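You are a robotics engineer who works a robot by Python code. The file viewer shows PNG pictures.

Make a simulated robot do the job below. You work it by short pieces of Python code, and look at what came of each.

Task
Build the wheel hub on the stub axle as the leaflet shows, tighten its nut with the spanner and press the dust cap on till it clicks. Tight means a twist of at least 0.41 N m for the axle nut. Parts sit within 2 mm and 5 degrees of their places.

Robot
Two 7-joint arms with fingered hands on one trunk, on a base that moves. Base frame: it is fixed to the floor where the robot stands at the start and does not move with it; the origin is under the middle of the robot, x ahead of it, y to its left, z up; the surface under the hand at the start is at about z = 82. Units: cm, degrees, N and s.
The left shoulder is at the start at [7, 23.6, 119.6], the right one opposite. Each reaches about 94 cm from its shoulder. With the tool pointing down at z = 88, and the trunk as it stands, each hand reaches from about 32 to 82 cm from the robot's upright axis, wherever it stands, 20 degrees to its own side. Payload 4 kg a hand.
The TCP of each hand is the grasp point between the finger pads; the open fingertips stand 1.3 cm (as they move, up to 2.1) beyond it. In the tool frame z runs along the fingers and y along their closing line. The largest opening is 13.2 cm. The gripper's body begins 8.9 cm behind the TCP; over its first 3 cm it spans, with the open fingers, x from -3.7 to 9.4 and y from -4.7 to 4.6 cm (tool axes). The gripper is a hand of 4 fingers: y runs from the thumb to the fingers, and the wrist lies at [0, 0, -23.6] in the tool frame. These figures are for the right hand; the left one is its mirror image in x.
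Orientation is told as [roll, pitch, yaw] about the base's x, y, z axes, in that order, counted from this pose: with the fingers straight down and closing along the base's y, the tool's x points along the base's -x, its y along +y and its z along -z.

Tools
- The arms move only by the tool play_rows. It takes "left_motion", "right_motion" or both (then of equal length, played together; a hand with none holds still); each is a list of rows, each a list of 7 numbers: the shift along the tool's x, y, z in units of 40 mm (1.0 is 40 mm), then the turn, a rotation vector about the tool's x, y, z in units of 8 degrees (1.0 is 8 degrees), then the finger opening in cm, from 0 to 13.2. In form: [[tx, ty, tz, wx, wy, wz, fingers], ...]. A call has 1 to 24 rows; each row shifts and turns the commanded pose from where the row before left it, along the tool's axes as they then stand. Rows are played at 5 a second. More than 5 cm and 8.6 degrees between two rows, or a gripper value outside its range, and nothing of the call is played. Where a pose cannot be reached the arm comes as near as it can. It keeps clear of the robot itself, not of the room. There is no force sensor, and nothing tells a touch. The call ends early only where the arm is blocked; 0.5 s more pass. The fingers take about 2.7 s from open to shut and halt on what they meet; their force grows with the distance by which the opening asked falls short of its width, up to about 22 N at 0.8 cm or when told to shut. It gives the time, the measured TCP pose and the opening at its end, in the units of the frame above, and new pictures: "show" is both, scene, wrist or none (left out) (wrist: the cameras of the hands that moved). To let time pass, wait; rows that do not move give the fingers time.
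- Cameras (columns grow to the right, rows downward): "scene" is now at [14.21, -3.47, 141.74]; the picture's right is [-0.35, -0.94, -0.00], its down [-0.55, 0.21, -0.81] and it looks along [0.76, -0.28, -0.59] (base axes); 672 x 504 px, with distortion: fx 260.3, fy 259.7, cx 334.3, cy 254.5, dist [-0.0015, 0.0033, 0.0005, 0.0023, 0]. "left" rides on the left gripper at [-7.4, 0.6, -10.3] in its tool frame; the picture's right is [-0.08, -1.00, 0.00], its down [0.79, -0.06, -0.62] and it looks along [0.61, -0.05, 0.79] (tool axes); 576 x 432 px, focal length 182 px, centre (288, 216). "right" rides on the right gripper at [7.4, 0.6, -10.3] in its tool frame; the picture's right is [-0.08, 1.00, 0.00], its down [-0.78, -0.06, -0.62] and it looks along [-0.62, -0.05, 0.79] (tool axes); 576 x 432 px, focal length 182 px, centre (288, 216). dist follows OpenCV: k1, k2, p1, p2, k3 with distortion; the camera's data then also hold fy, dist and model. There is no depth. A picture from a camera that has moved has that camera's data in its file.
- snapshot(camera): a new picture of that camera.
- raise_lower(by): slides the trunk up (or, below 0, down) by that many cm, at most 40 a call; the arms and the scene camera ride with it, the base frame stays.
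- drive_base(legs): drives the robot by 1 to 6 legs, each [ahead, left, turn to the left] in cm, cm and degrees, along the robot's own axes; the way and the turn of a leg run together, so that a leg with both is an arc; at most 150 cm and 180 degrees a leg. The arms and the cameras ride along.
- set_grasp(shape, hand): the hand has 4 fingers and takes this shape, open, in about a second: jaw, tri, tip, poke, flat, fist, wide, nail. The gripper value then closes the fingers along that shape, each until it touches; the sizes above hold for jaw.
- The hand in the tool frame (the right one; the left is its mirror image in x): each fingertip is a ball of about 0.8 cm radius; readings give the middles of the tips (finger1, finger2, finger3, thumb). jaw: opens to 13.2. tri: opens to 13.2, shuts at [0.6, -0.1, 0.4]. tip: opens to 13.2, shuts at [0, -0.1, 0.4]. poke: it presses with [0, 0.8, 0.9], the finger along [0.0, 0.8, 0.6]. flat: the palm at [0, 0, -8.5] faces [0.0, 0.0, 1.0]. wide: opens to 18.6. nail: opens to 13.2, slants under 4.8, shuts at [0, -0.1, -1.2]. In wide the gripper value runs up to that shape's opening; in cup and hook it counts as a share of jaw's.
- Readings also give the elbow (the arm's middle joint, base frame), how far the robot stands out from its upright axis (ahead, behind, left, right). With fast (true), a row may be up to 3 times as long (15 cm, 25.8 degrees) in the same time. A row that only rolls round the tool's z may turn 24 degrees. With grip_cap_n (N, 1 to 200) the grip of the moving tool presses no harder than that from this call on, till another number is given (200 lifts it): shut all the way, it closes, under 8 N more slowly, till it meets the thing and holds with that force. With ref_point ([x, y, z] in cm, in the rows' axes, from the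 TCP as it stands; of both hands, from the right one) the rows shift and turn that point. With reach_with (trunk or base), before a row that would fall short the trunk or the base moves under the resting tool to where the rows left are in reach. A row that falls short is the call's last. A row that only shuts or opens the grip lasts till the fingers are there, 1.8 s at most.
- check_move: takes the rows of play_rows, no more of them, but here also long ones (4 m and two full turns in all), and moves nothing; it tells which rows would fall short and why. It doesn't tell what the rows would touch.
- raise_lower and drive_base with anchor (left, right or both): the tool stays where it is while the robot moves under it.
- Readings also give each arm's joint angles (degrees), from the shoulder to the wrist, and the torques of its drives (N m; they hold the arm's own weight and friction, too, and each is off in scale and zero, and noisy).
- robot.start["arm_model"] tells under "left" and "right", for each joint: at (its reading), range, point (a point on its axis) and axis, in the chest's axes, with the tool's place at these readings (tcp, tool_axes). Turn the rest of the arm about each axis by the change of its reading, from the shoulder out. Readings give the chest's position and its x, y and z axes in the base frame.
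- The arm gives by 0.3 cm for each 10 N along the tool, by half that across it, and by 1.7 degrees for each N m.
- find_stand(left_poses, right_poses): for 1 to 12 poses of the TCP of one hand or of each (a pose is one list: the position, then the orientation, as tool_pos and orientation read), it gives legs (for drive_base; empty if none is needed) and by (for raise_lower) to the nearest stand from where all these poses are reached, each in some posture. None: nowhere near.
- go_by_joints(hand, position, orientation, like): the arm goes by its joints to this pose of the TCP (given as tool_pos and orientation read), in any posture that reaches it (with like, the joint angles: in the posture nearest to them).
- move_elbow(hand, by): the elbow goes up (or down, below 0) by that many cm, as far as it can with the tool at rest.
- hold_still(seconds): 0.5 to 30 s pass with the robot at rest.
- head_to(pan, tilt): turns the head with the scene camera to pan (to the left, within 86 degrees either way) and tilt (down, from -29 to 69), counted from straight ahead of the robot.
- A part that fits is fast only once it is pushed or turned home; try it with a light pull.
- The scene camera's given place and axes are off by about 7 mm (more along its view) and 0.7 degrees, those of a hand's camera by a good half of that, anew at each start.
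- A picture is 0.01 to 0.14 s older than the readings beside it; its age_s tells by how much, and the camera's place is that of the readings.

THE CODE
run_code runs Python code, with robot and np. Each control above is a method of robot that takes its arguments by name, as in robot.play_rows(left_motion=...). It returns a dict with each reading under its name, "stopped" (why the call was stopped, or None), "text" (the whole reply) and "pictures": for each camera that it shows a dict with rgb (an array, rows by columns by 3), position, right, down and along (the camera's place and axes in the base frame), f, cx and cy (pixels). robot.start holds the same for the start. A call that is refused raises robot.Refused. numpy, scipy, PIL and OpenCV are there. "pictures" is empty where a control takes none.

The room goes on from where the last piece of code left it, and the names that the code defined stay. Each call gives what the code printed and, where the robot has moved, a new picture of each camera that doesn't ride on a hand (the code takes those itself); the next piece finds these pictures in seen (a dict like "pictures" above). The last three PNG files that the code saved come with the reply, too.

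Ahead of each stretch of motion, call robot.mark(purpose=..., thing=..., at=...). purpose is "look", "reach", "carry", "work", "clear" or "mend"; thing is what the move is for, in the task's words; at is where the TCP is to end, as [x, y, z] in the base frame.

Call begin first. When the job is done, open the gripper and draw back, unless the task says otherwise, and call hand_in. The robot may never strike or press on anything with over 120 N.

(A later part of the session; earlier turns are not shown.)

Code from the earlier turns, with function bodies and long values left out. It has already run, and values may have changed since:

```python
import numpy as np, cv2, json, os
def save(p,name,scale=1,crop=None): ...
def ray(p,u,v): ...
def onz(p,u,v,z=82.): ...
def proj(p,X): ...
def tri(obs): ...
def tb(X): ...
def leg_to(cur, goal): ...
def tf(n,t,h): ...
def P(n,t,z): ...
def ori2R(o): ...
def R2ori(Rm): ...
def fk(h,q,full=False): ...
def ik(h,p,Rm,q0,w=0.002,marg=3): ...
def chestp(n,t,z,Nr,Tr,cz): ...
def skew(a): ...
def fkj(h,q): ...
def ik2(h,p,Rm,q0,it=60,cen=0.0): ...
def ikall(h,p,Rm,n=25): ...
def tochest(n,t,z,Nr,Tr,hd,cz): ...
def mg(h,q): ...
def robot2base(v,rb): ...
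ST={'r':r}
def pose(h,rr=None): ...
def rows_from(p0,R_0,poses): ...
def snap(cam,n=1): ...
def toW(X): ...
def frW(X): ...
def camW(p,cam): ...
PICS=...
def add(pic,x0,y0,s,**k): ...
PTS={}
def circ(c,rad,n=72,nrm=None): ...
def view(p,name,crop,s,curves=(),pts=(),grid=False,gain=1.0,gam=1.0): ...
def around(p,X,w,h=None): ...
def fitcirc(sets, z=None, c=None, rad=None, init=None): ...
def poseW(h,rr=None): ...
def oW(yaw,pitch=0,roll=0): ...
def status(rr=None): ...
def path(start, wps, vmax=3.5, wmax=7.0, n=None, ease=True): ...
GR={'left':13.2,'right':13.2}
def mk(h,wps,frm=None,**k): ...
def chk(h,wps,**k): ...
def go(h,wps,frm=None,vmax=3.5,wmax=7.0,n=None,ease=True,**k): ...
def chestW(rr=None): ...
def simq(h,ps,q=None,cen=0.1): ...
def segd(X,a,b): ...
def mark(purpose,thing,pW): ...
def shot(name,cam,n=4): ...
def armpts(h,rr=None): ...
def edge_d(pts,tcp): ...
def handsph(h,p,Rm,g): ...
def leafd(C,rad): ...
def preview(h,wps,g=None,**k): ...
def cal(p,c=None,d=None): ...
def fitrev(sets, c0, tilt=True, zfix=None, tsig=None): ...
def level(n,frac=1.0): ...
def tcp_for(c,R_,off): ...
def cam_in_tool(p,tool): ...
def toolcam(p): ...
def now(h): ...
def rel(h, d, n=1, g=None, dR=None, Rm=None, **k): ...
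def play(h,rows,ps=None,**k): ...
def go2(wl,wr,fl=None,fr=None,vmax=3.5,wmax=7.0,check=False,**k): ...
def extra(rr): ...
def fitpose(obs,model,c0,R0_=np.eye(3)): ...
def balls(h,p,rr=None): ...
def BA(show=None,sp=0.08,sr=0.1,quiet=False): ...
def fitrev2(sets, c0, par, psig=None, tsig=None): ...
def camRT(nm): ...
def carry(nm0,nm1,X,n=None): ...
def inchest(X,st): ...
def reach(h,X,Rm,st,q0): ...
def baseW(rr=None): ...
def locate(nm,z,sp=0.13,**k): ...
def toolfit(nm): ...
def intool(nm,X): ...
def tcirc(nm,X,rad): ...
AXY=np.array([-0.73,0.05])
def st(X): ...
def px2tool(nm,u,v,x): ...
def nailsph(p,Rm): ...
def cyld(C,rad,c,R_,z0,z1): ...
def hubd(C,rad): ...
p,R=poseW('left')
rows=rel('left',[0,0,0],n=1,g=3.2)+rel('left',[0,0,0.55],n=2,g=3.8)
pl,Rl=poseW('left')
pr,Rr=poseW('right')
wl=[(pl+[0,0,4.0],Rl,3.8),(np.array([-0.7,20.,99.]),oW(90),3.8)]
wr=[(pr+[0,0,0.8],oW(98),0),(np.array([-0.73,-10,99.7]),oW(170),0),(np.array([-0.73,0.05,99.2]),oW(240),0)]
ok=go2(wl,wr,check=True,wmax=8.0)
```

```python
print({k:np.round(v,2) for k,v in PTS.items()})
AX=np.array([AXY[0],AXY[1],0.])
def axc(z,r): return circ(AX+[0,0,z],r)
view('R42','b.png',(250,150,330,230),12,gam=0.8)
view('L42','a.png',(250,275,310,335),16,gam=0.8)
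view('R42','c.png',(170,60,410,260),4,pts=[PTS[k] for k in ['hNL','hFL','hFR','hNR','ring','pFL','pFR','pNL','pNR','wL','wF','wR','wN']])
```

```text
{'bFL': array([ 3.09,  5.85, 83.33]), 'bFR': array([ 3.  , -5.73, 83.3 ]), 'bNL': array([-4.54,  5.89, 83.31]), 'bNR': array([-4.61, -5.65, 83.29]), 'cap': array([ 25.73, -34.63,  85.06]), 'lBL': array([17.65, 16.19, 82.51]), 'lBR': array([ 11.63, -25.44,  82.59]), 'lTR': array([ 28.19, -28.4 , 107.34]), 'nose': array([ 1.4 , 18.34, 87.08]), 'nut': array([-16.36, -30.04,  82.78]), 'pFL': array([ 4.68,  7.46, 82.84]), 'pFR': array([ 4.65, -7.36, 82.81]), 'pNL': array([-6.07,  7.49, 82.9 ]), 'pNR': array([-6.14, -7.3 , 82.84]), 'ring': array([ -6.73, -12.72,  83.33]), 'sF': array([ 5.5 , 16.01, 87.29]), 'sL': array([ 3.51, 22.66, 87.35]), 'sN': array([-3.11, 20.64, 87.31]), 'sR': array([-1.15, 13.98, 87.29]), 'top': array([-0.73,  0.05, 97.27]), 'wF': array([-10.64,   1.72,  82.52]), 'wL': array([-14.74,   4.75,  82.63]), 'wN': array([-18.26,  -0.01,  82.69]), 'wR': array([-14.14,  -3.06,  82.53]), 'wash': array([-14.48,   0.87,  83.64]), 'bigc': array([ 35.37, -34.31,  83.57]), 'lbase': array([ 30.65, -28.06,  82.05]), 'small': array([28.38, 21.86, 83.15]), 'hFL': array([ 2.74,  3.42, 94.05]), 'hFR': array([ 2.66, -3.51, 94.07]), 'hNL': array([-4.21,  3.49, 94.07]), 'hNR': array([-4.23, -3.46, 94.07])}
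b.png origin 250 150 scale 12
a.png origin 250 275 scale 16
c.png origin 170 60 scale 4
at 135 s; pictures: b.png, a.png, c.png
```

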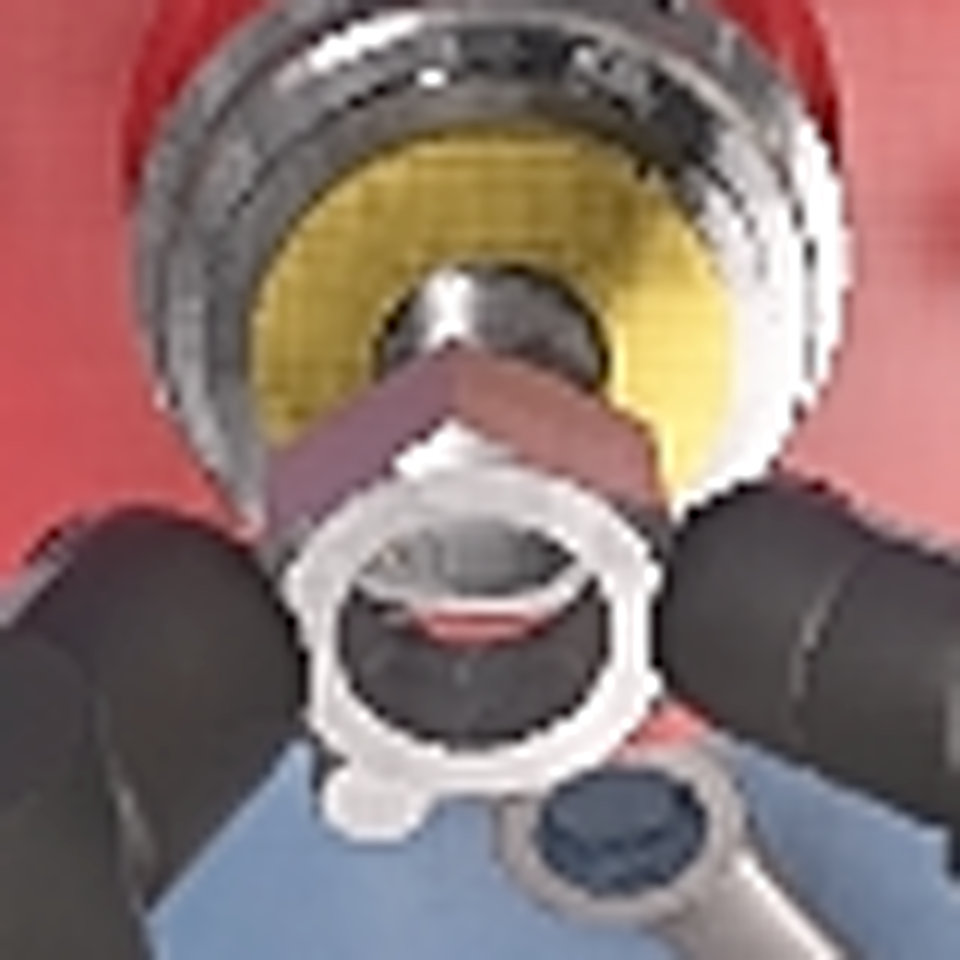

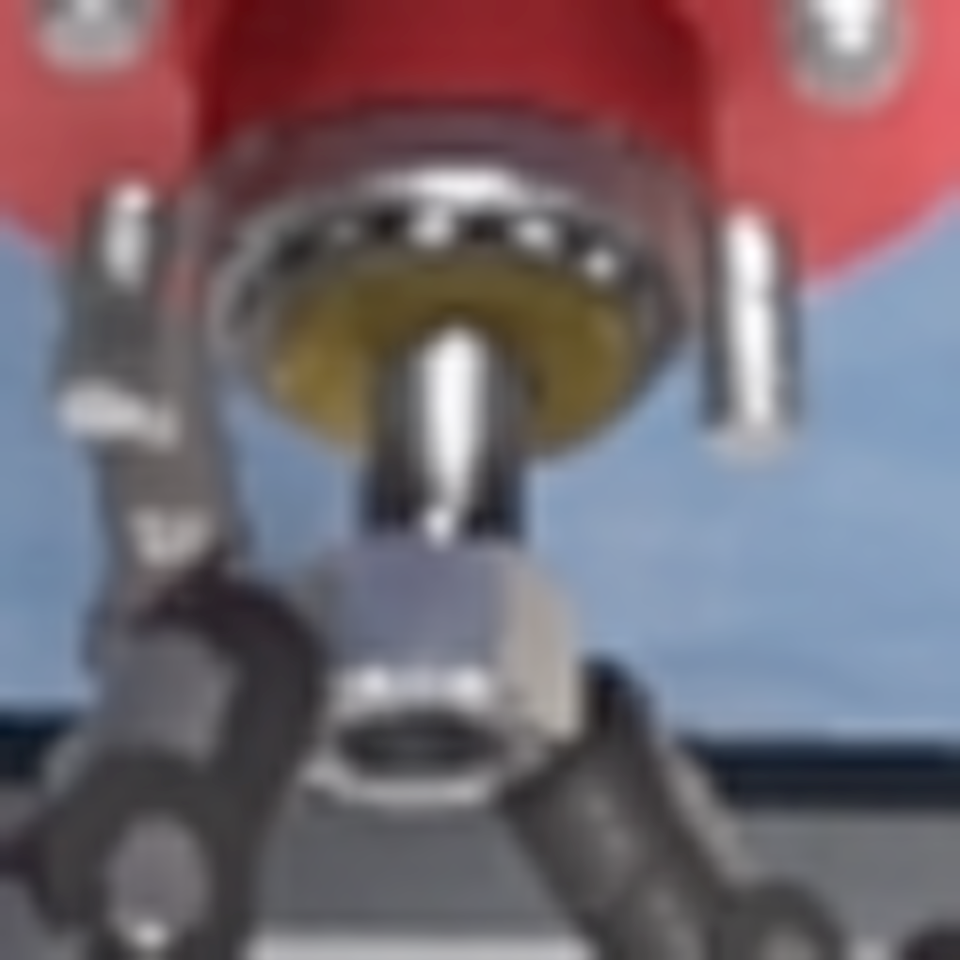

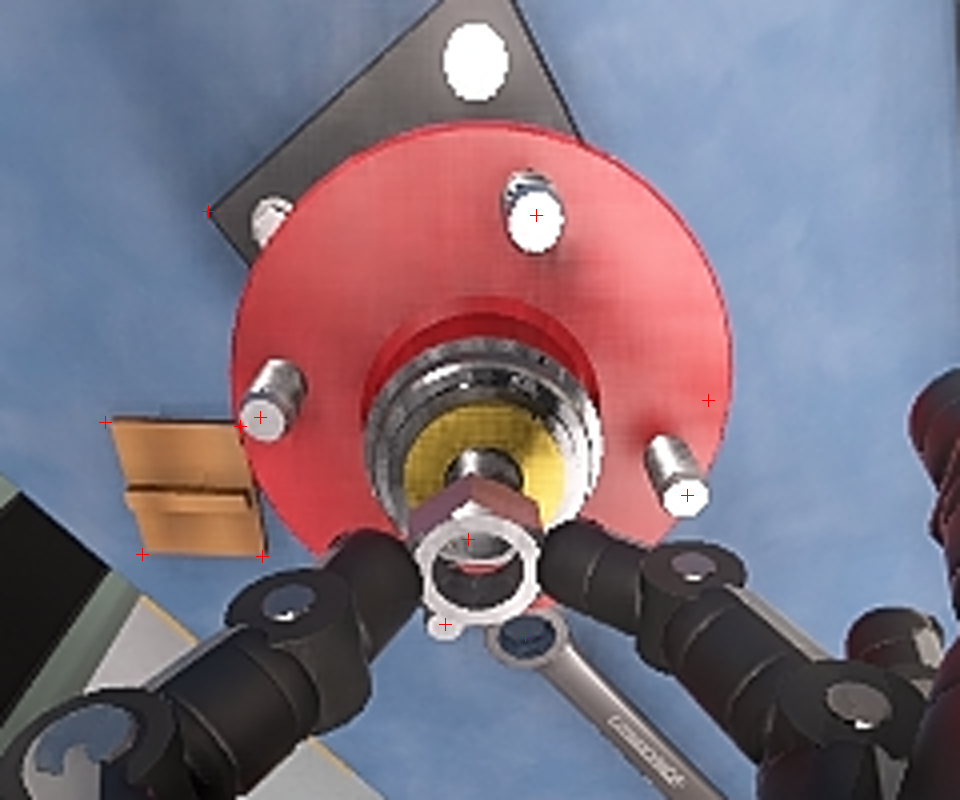

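```python
locate('R42',(170,60,4),hFL=(535,222),hNL=(263,421),hFR=(686,498),hNR=(445,627),pNL=(209,213),ring=(527,637),wL=(110,418),wN=(142,553))
locate('L42',(225,255,8),hNL=(243,175),hFL=(623,195),hFR=(577,376),hNR=(252,364))
zR=(250,150,12); zL=(250,275,16)
view('R42','b.png',(250,150,330,230),12,curves=[axc(95.44,1.73),axc(95.44,0.8),axc(97.27,0.71),axc(97.1,0.8)],gam=0.8)
view('L42','a.png',(250,275,310,335),16,curves=[axc(95.44,1.73),axc(95.44,0.8),axc(97.27,0.71),axc(97.1,0.8)],gam=0.8)
X,e=tri([(cal(PICS['R42']),250+474/12,150+635/12),(cal(PICS['L42']),250+425/16,275+742/16)]);print(X,e)
print(toolfit('R42'))
```

```text
R42 dp [ 0.02 -0.07 -0.12 -0.1  -0.04 -0.13] res {'hFL': 0.3, 'hNL': 0.3, 'hFR': 0.2, 'hNR': 0.3, 'pNL': 0.3, 'ring': 0.6, 'wL': 1.5, 'wN': 0.5}
L42 dp [ 0.14 -0.04  0.04  0.02  0.05 -0.  ] res {'hNL': 0.2, 'hFL': 0.1, 'hFR': 0.2, 'hNR': 0.1}
b.png origin 250 150 scale 12
a.png origin 250 275 scale 16
[-0.8   0.12 98.66] [0.3096773076390693, 0.16569566916159142]
(array([-0.87,  0.05, 98.99]), array([[ 0.5 ,  0.87, -0.  ],
       [ 0.87, -0.5 ,  0.  ],
       [-0.  , -0.  , -1.  ]]))
at 135 s; pictures: b.png, a.png
```

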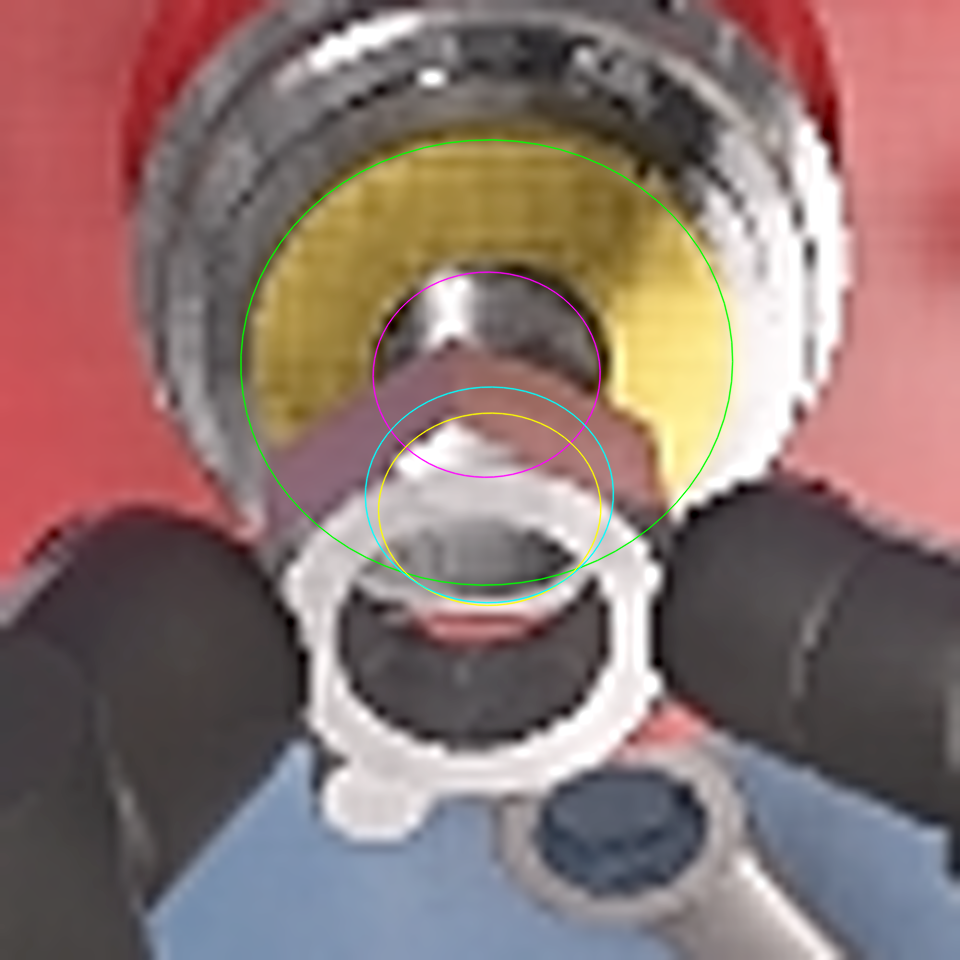

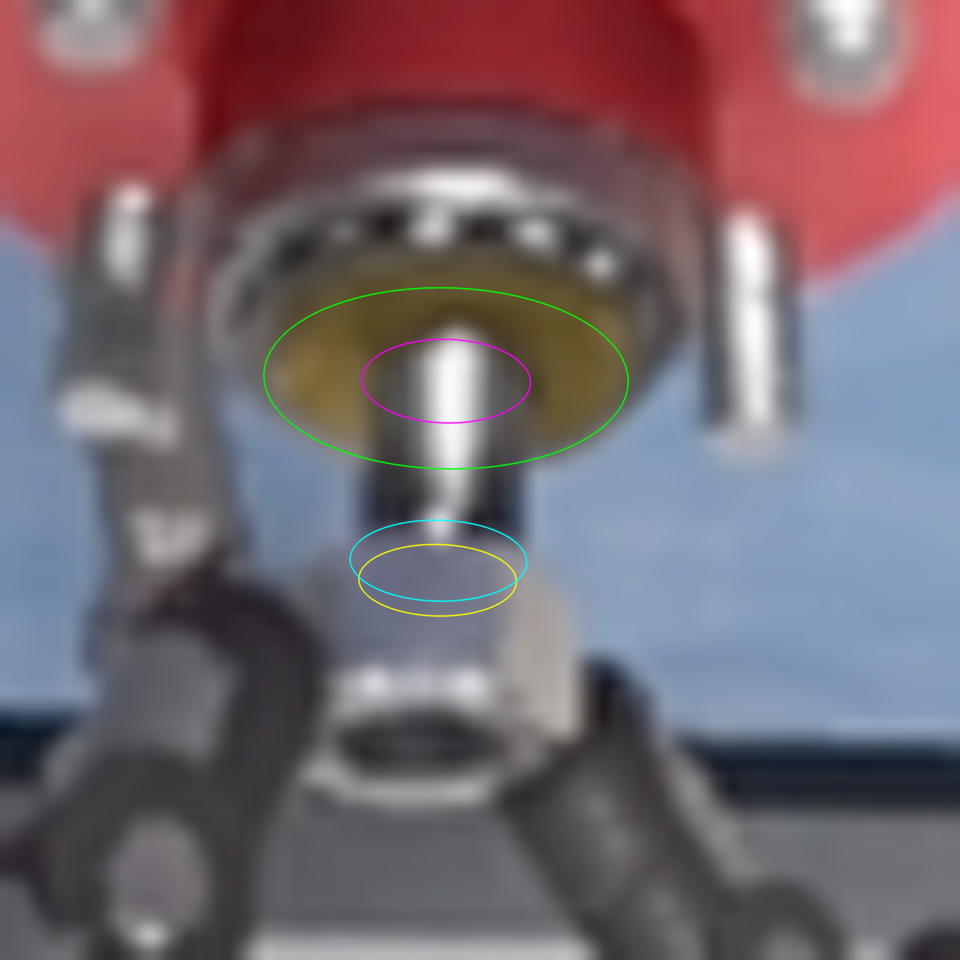

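```python
p,R=poseW('right')
mark('carry','axle nut',p+[0.1,-0.08,-0.2])
r=play('right',rel('right',[0.10,-0.08,-0.2],n=1))
status()
shot('L43','left'); shot('R43','right')
view('R43','b.png',(250,150,330,230),12,gam=0.8)
view('L43','a.png',(250,275,310,335),16,gam=0.8)
```

```text
left [-0.9  20.11 98.95] [-0.4  0.1 90.3] gap 3.74 q [131.8, 37.6, -128.4, 110.3, -68.9, 25.9, -23.3] elbow [-22.04  39.72 137.57]
right [-0.79 -0.11 98.59] [  -0.2    0.  -119.9] gap 1.92 q [132.4, -1.8, -128.0, 94.9, -47.0, 39.1, -142.5] elbow [-17.84 -23.39 141.58]
base [-51.93  -3.37] 0.2 chest z 119.44 t 135.5 stopped None
b.png origin 250 150 scale 12
a.png origin 250 275 scale 16
at 135 s; pictures: scene, b.png, a.png
```

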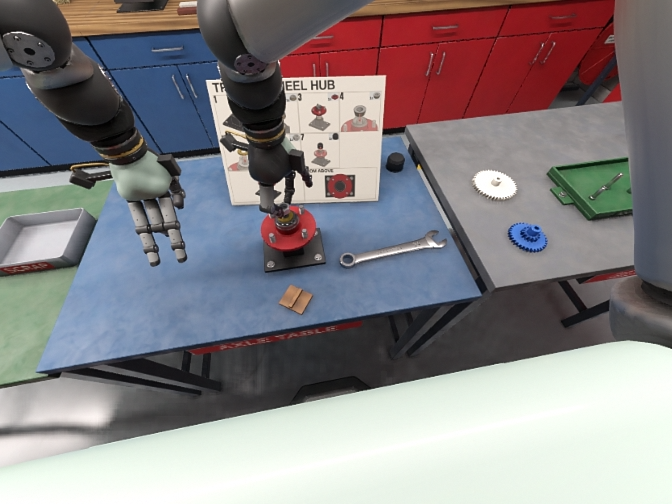

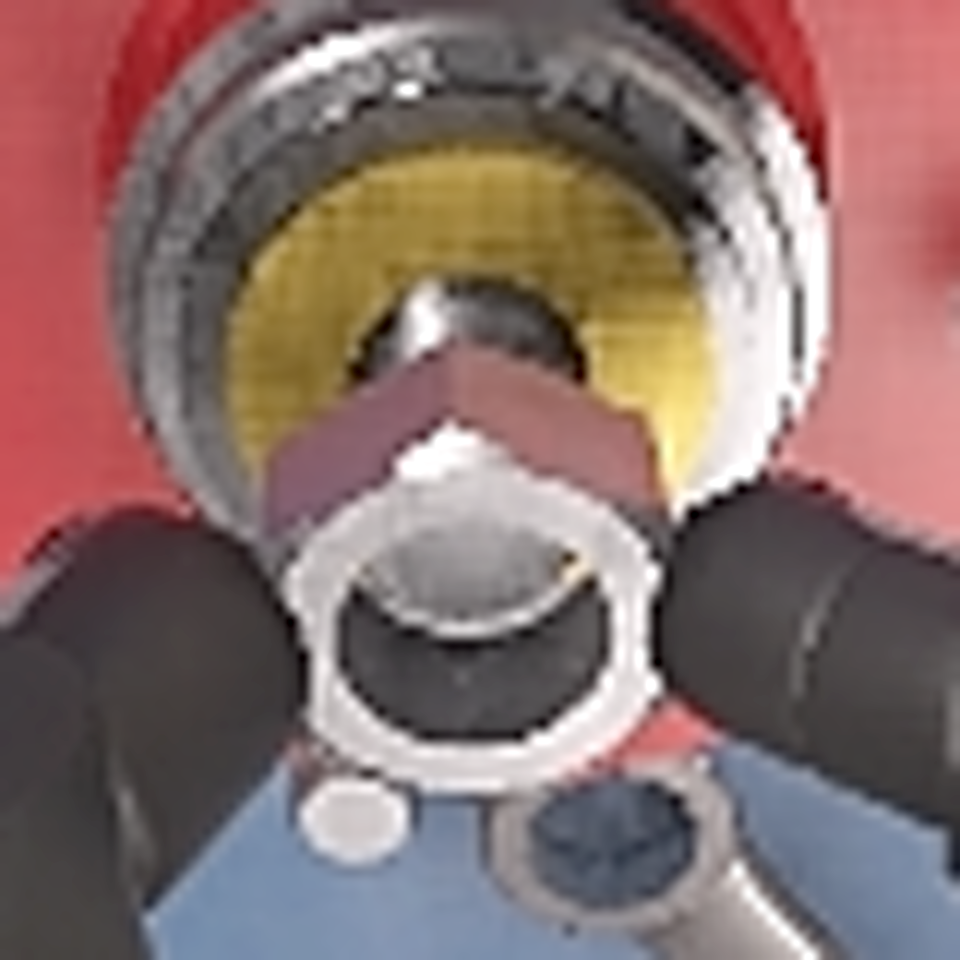

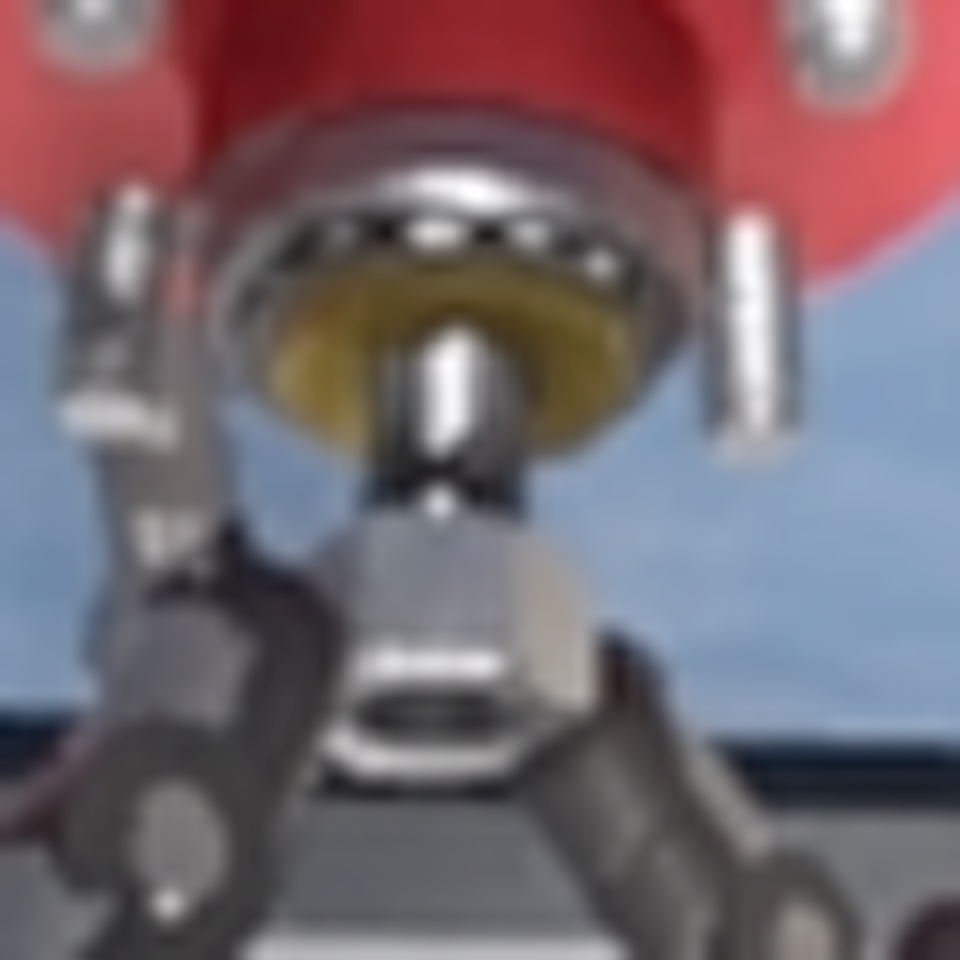

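```python
p,R=poseW('right')
mark('carry','axle nut',p+[0,0,-0.35])
r=play('right',rel('right',[0,0,-0.35],n=2))
status(); print(r['text'][:1500])
shot('L44','left'); shot('R44','right')
view('R44','b.png',(250,150,330,230),12,gam=0.8)
view('L44','a.png',(250,275,310,335),16,gam=0.8)
```

```text
left [-0.91 20.1  98.95] [-0.4  0.1 90.3] gap 3.74 q [131.8, 37.6, -128.4, 110.3, -68.9, 25.9, -23.3] elbow [-22.04  39.72 137.57]
right [-0.62 -0.13 98.3 ] [  -0.2    0.  -119.9] gap 1.92 q [132.1, -1.9, -128.1, 94.9, -46.9, 38.8, -142.4] elbow [-17.69 -23.06 141.25]
base [-51.93  -3.37] 0.2 chest z 119.44 t 136.1 stopped None
time_s: 136.1
left_tool_pos: [76.09, -65.13, 98.95]
left_orientation: [-0.4, 0.1, -118.1]
left_finger_gap: 3.74
left_shape: nail
left_fingertips: [[-2.34, 10.1, -0.98], [-0.05, 2.65, -0.95], [2.36, 10.3, -1.3], [-0.02, -2.92, -1.33]]
left_joint angles: [131.8, 37.6, -128.4, 110.3, -68.9, 25.9, -23.3]
left_joint torques: [17.49, -3.77, 6.98, -3.15, -0.02, 0.08, -0.08]
left_elbow: [85.35, -92.44, 137.57]
right_tool_pos: [85.46, -47.2, 98.3]
right_orientation: [-0.2, 0.0, 31.7]
right_finger_gap: 1.92
right_shape: tip
right_fingertips: [[2.24, 7.74, 0.46], [-0.05, 1.77, 0.51], [-2.35, 7.84, 0.44], [0.04, -1.93, 0.42]]
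right_joint angles: [132.1, -1.9, -128.1, 94.9, -46.9, 38.8, -142.4]
right_joint torques: [16.93, 2.97, 5.89, -7.4, -0.08, -0.09, 0.13]
right_elbow: [111.38, -35.15, 141.25]
right joints allow a turn about the tool's z of: [330.0, -40.0]
trunk travel left (down, up): [-67.4, 26.6]
robot x, y, heading: [132.13, -68.75, 151.8]
stands out: [60.0, 28.8, 51.1, 30.2]
chest position: [131.41, -68.68, 119.44]
chest axes: [[-0.8815, 0.4722, -0.0037], [-0.4722, -0.8815, -0.0012], [-0.0039, 0.0007, 1.0]]
head pan, tilt: [-10.0, 58.0]
b.png origin 250 150 scale 12
a.png origin 250 275 scale 16
at 136 s; pictures: scene, b.png, a.png
```

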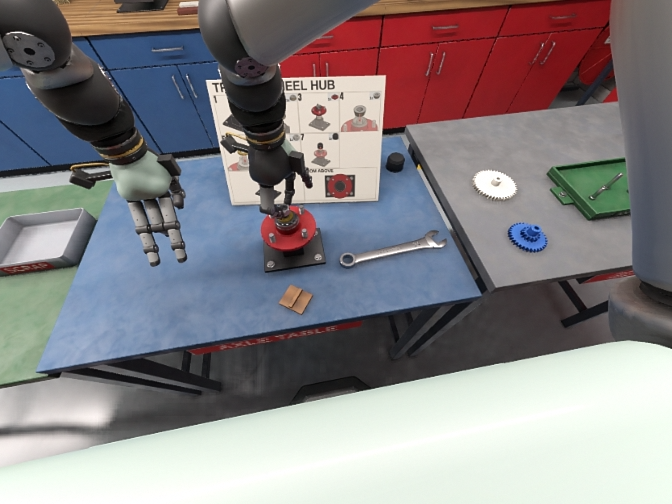

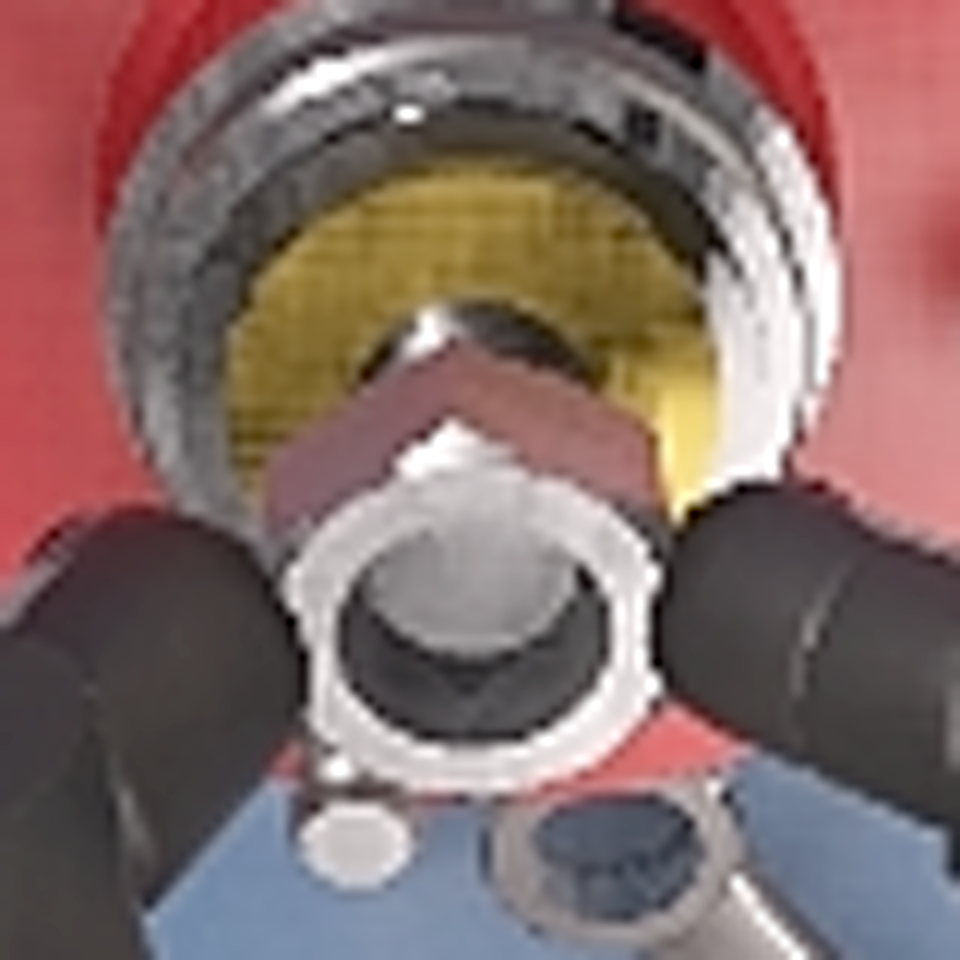

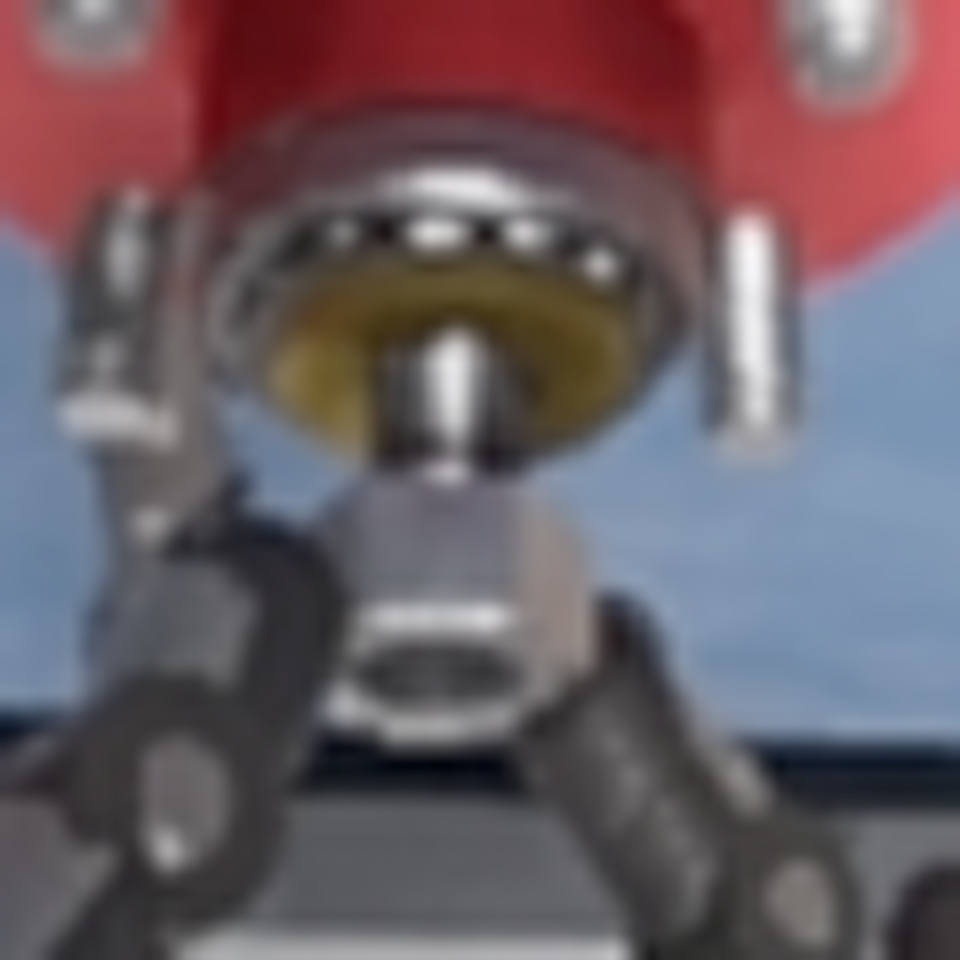

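```python
def tq(h): return np.array(ST['r'][h+'_joint torques'])
print(tq('right'))
p,R=poseW('right')
mark('carry','axle nut',p+[0,0,-0.3])
r=play('right',rel('right',[0,0,-0.3],n=2))
status(); print(tq('right'), r['right_fingertips'])
shot('L45','left'); shot('R45','right')
view('R45','b.png',(250,150,330,230),12,gam=0.8)
view('L45','a.png',(250,275,310,335),16,gam=0.8)
```

```text
[16.93  2.97  5.89 -7.4  -0.08 -0.09  0.13]
left [-0.91 20.1  98.96] [-0.4  0.1 90.3] gap 3.74 q [131.8, 37.6, -128.4, 110.3, -68.9, 25.9, -23.3] elbow [-22.04  39.72 137.57]
right [-0.73  0.09 98.22] [  -0.2    0.  -119.9] gap 1.92 q [131.8, -2.0, -128.2, 94.9, -46.8, 38.5, -142.3] elbow [-17.24 -23.38 140.9 ]
base [-51.93  -3.37] 0.2 chest z 119.44 t 136.8 stopped None
[16.78  2.93  6.1  -7.65 -0.06 -0.11  0.14] [[2.24, 7.74, 0.46], [-0.05, 1.77, 0.51], [-2.35, 7.84, 0.44], [0.04, -1.93, 0.42]]
b.png origin 250 150 scale 12
a.png origin 250 275 scale 16
at 137 s; pictures: scene, b.png, a.png
```

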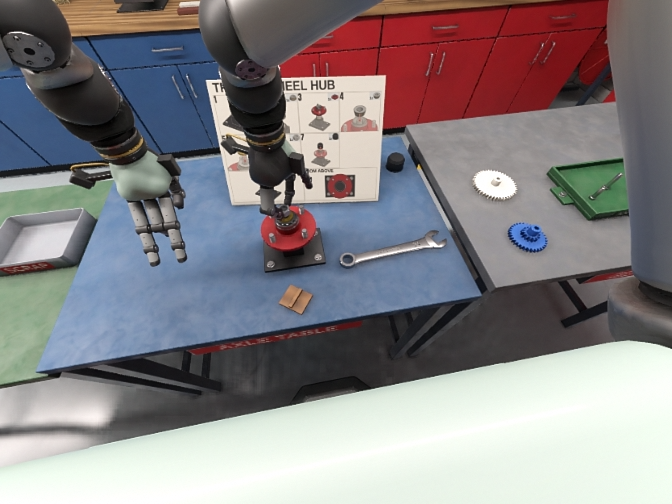

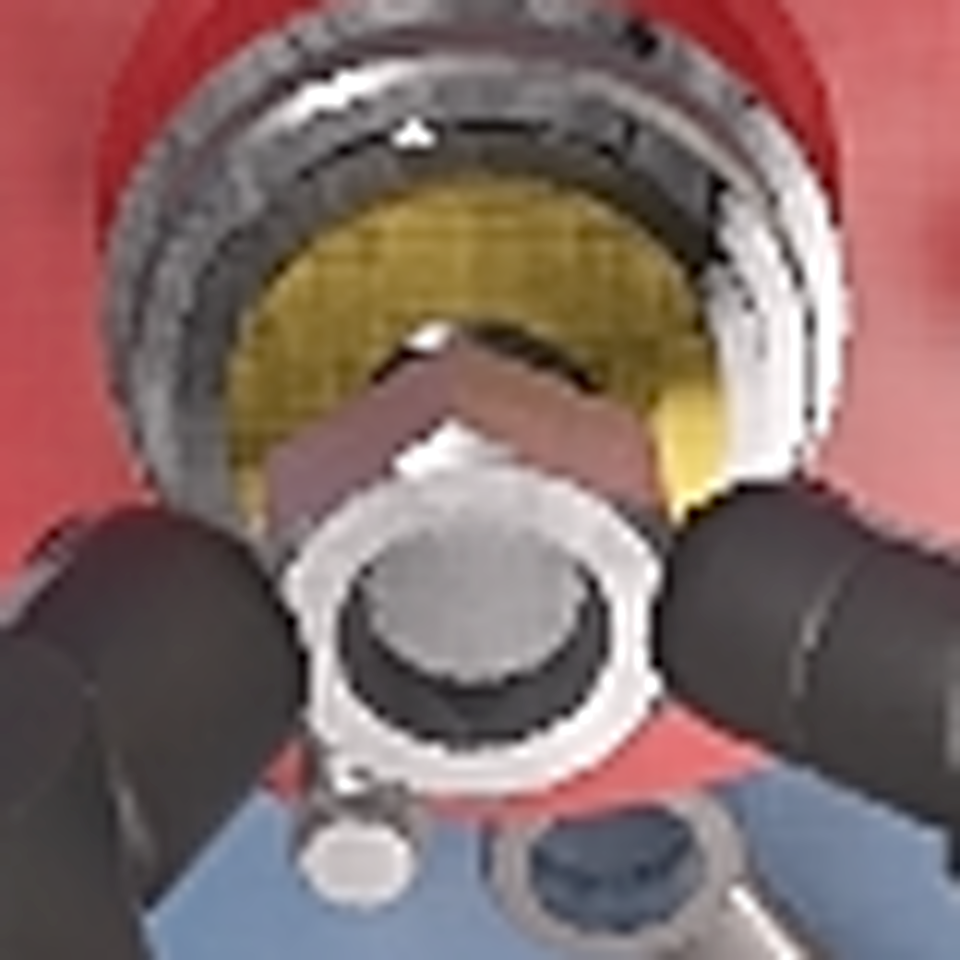

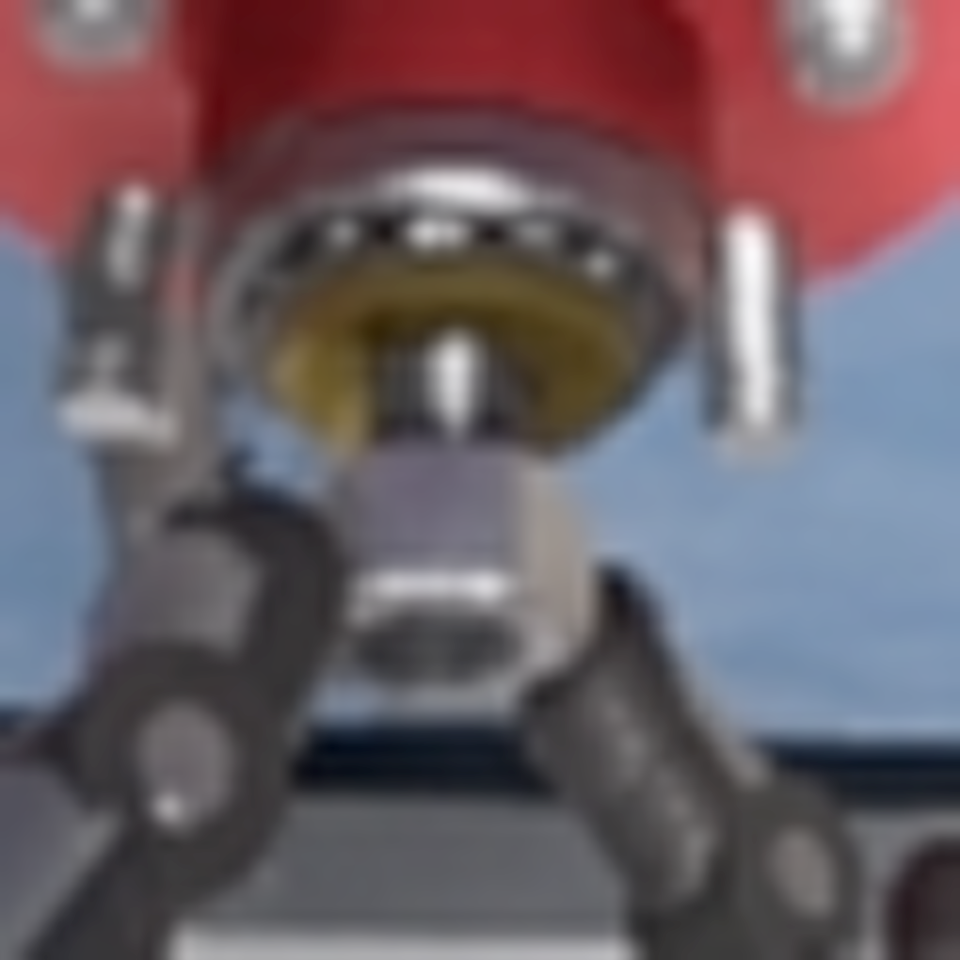

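```python
p,R=poseW('right')
mark('carry','axle nut',p+[0,0,-0.45])
r=play('right',rel('right',[0,0,-0.45],n=2))
status(); print(tq('right'), r['right_fingertips'])
shot('L46','left'); shot('R46','right')
view('R46','b.png',(250,150,330,230),12,gam=0.8)
view('L46','a.png',(250,275,310,335),16,gam=0.8)
```

```text
left [-0.91 20.11 98.96] [-0.5  0.1 90.3] gap 3.74 q [131.8, 37.6, -128.4, 110.3, -68.9, 25.9, -23.3] elbow [-22.04  39.72 137.57]
right [-0.65 -0.   97.69] [  -0.2    0.  -119.9] gap 1.96 q [131.3, -2.1, -128.3, 94.9, -46.6, 38.0, -142.3] elbow [-17.57 -22.75 141.01]
base [-51.93  -3.37] 0.2 chest z 119.45 t 137.4 stopped None
[17.    3.32  4.81 -6.85 -0.31 -0.12  0.06] [[2.24, 7.74, 0.46], [0.01, 1.75, 0.49], [-2.35, 7.84, 0.44], [-0.03, -2.06, 0.47]]
b.png origin 250 150 scale 12
a.png origin 250 275 scale 16
at 137 s; pictures: scene, b.png, a.png
```

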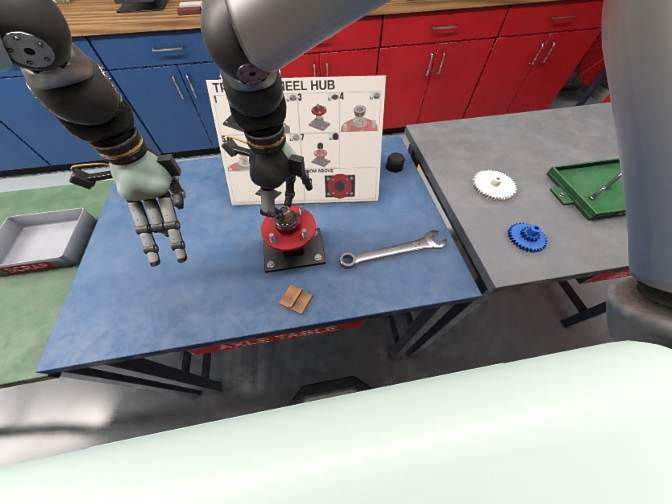

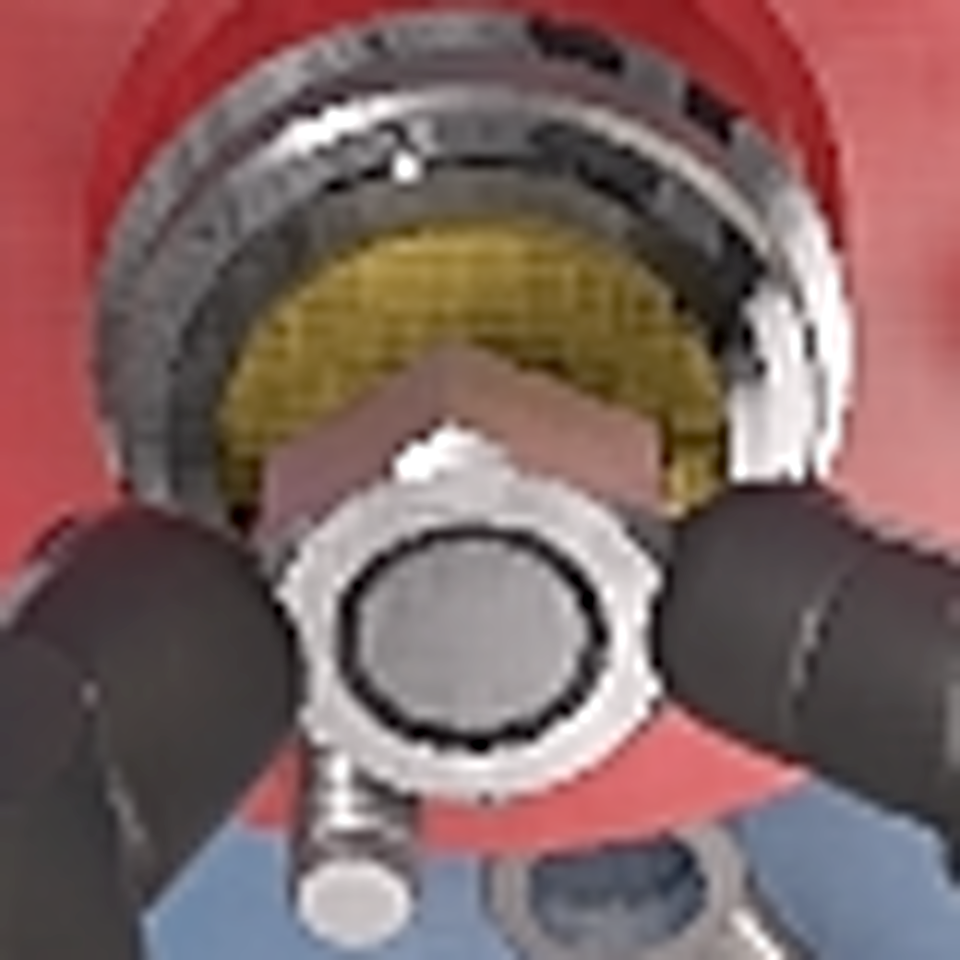

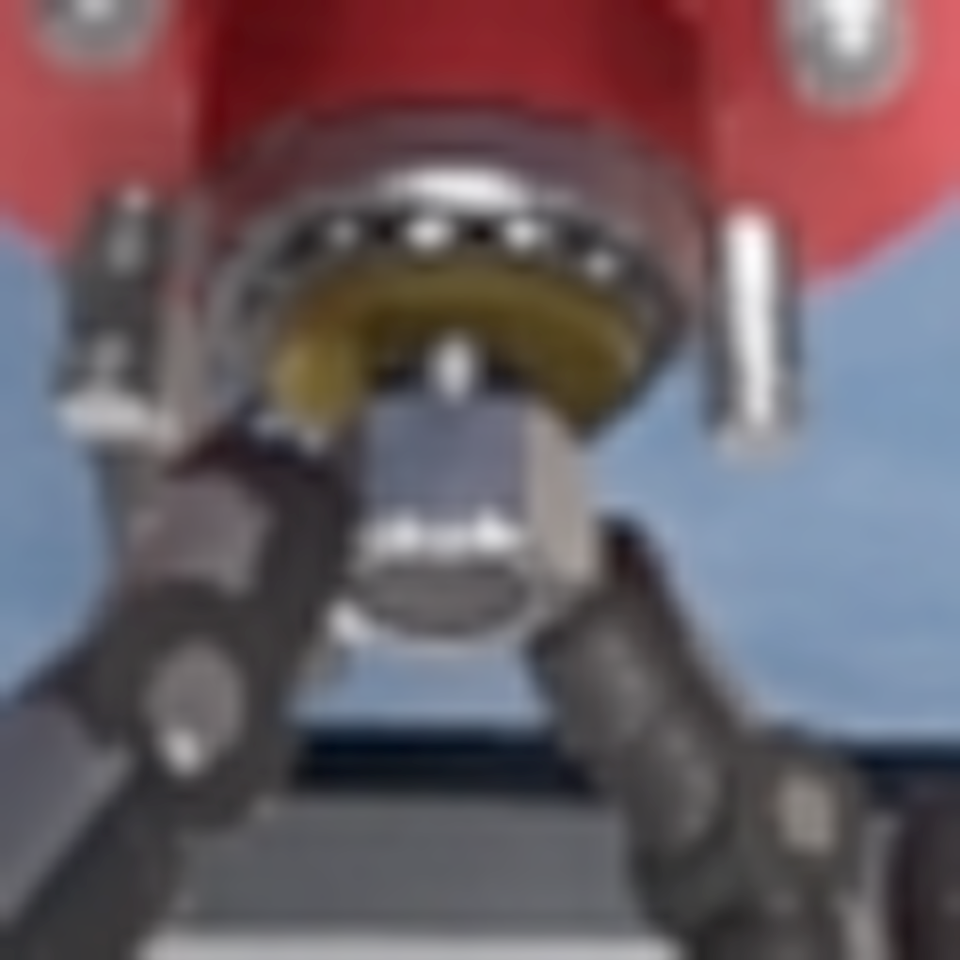

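```python
p,R=poseW('right')
mark('work','axle nut',p+[0,0,-0.15])
rows=[[0,0,0.1/4,0,0,0,0]]+[[0,0,0.05/4/8,0,0,7.5/8,0]]*8
r=robot.play_rows(right_motion=rows,ref_point=[0.05,0.01,0.8]);ST['r']=r
status(); print(tq('right'), r['right_fingertips'])
shot('L47','left'); shot('R47','right')
view('R47','b.png',(250,150,330,230),12,gam=0.8)
view('L47','a.png',(250,275,310,335),16,gam=0.8)
```

```text
left [-0.91 20.1  98.95] [-0.4  0.1 90.3] gap 3.74 q [131.8, 37.6, -128.4, 110.3, -68.9, 25.9, -23.3] elbow [-22.04  39.72 137.57]
right [-0.78  0.04 97.71] [   0.    -0.4 -179.6] gap 2.05 q [124.3, 1.5, -118.9, 92.5, -60.5, 33.3, -89.2] elbow [-15.12 -25.   137.79]
base [-51.93  -3.37] 0.2 chest z 119.44 t 139.6 stopped None
[16.63  2.22  7.01 -6.25 -0.42 -0.05  0.12] [[2.24, 7.74, 0.46], [0.01, 1.75, 0.49], [-2.35, 7.84, 0.44], [-0.01, -1.97, 0.27]]
b.png origin 250 150 scale 12
a.png origin 250 275 scale 16
at 140 s; pictures: scene, b.png, a.png
```

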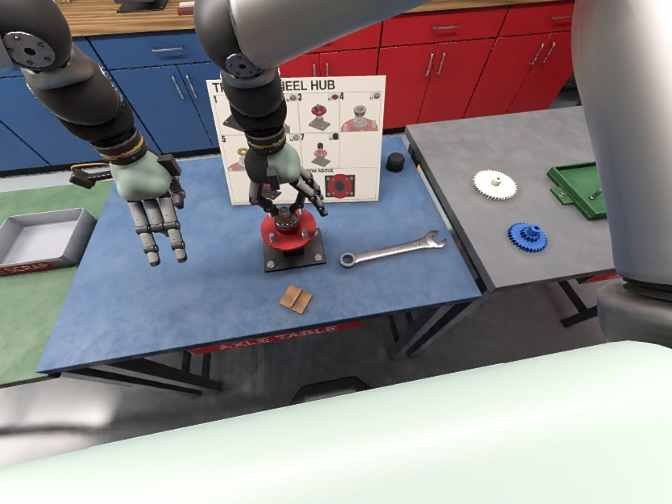

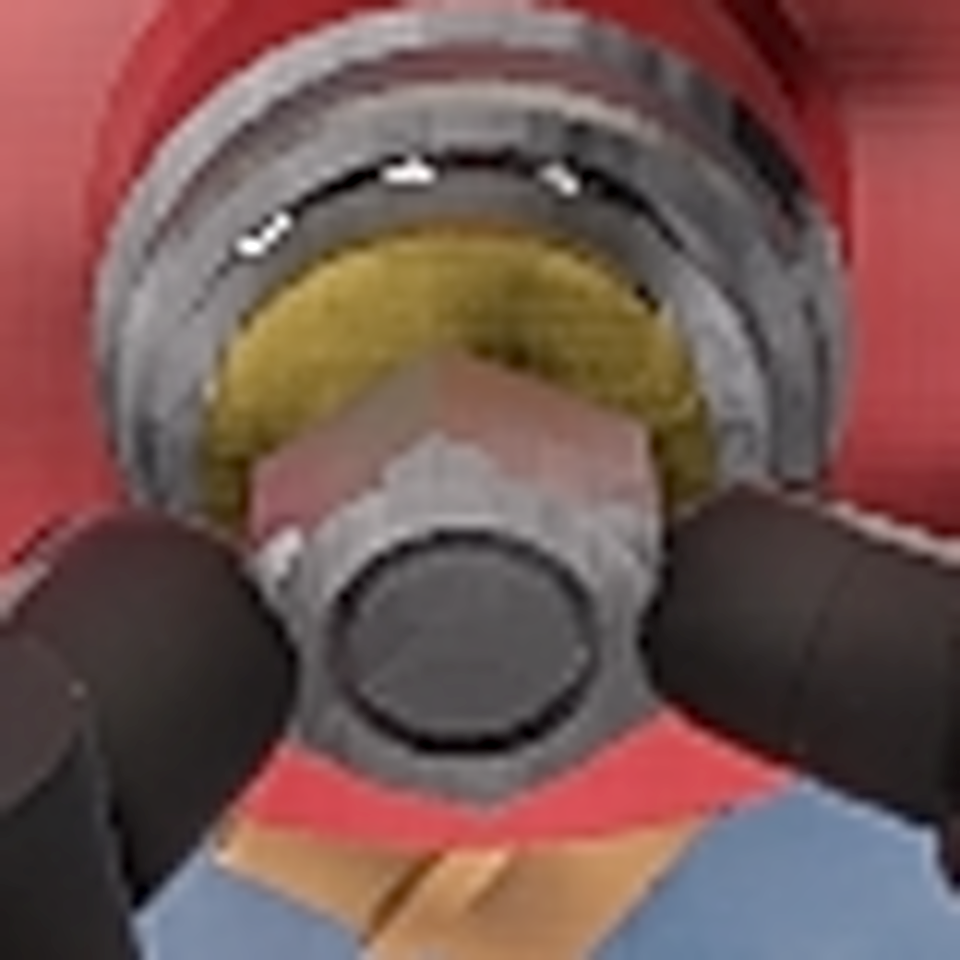

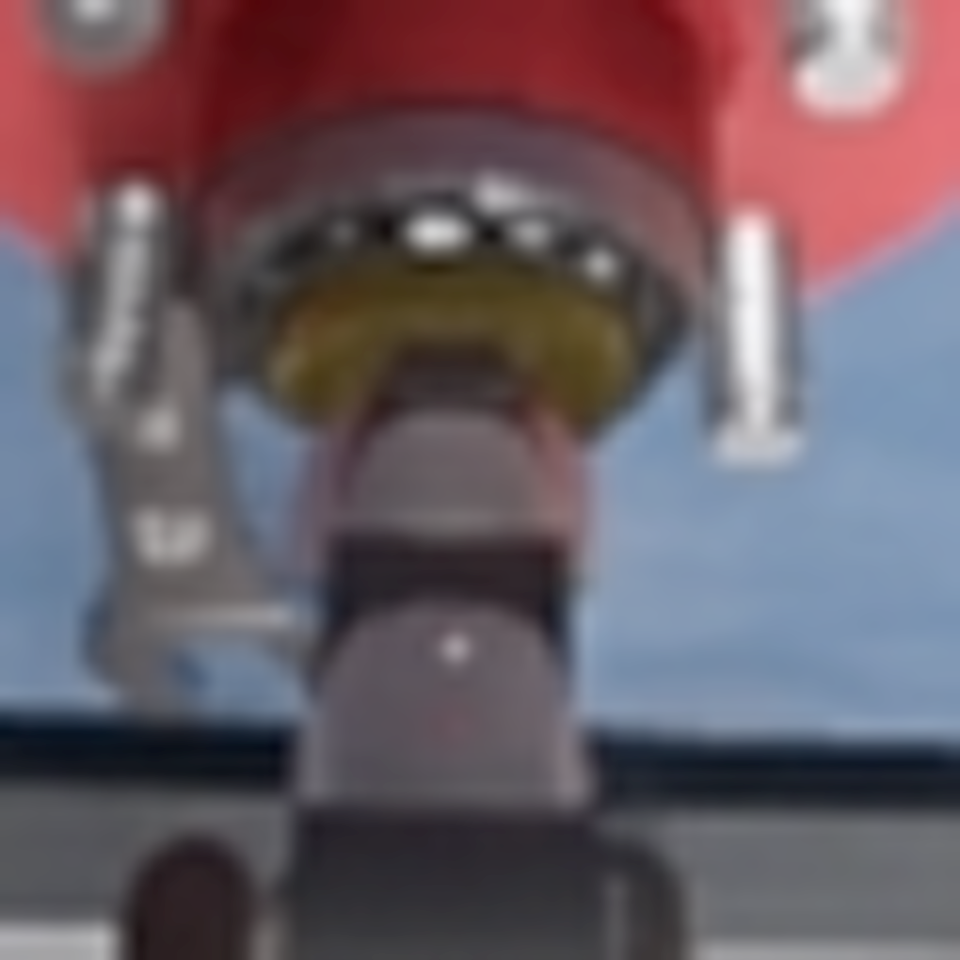

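```python
p,R=poseW('right')
mark('work','axle nut',p+[0,0,-0.05])
n=8
rows=[[0,0,0.04/4/n,0,0,15/8,0]]*n
r=robot.play_rows(right_motion=rows,ref_point=[0.05,0.01,0.8],fast=True);ST['r']=r
status(); print(tq('right'), r['right_fingertips'])
shot('L48','left'); shot('R48','right')
view('R48','b.png',(250,150,330,230),12,gam=0.8)
view('L48','a.png',(250,275,310,335),16,gam=0.8)
```

```text
left [-0.89 20.03 99.02] [-0.5  0.1 90.3] gap 3.74 q [132.4, 37.2, -129.0, 110.2, -68.4, 26.4, -23.2] elbow [-22.15  39.22 137.43]
right [-0.62 -0.01 97.52] [ 0.2  0.  59.9] gap 2.04 q [119.1, 3.4, -111.8, 90.7, -69.5, 28.7, 27.2] elbow [-13.5  -25.97 135.27]
base [-51.93  -3.37] 0.2 chest z 119.33 t 141.6 stopped None
[17.47  3.02  6.65 -5.62 -0.53 -0.54  0.09] [[2.24, 7.74, 0.46], [0.02, 1.8, 0.49], [-2.35, 7.84, 0.44], [-0.02, -1.91, 0.3]]
b.png origin 250 150 scale 12
a.png origin 250 275 scale 16
at 142 s; pictures: scene, b.png, a.png
```

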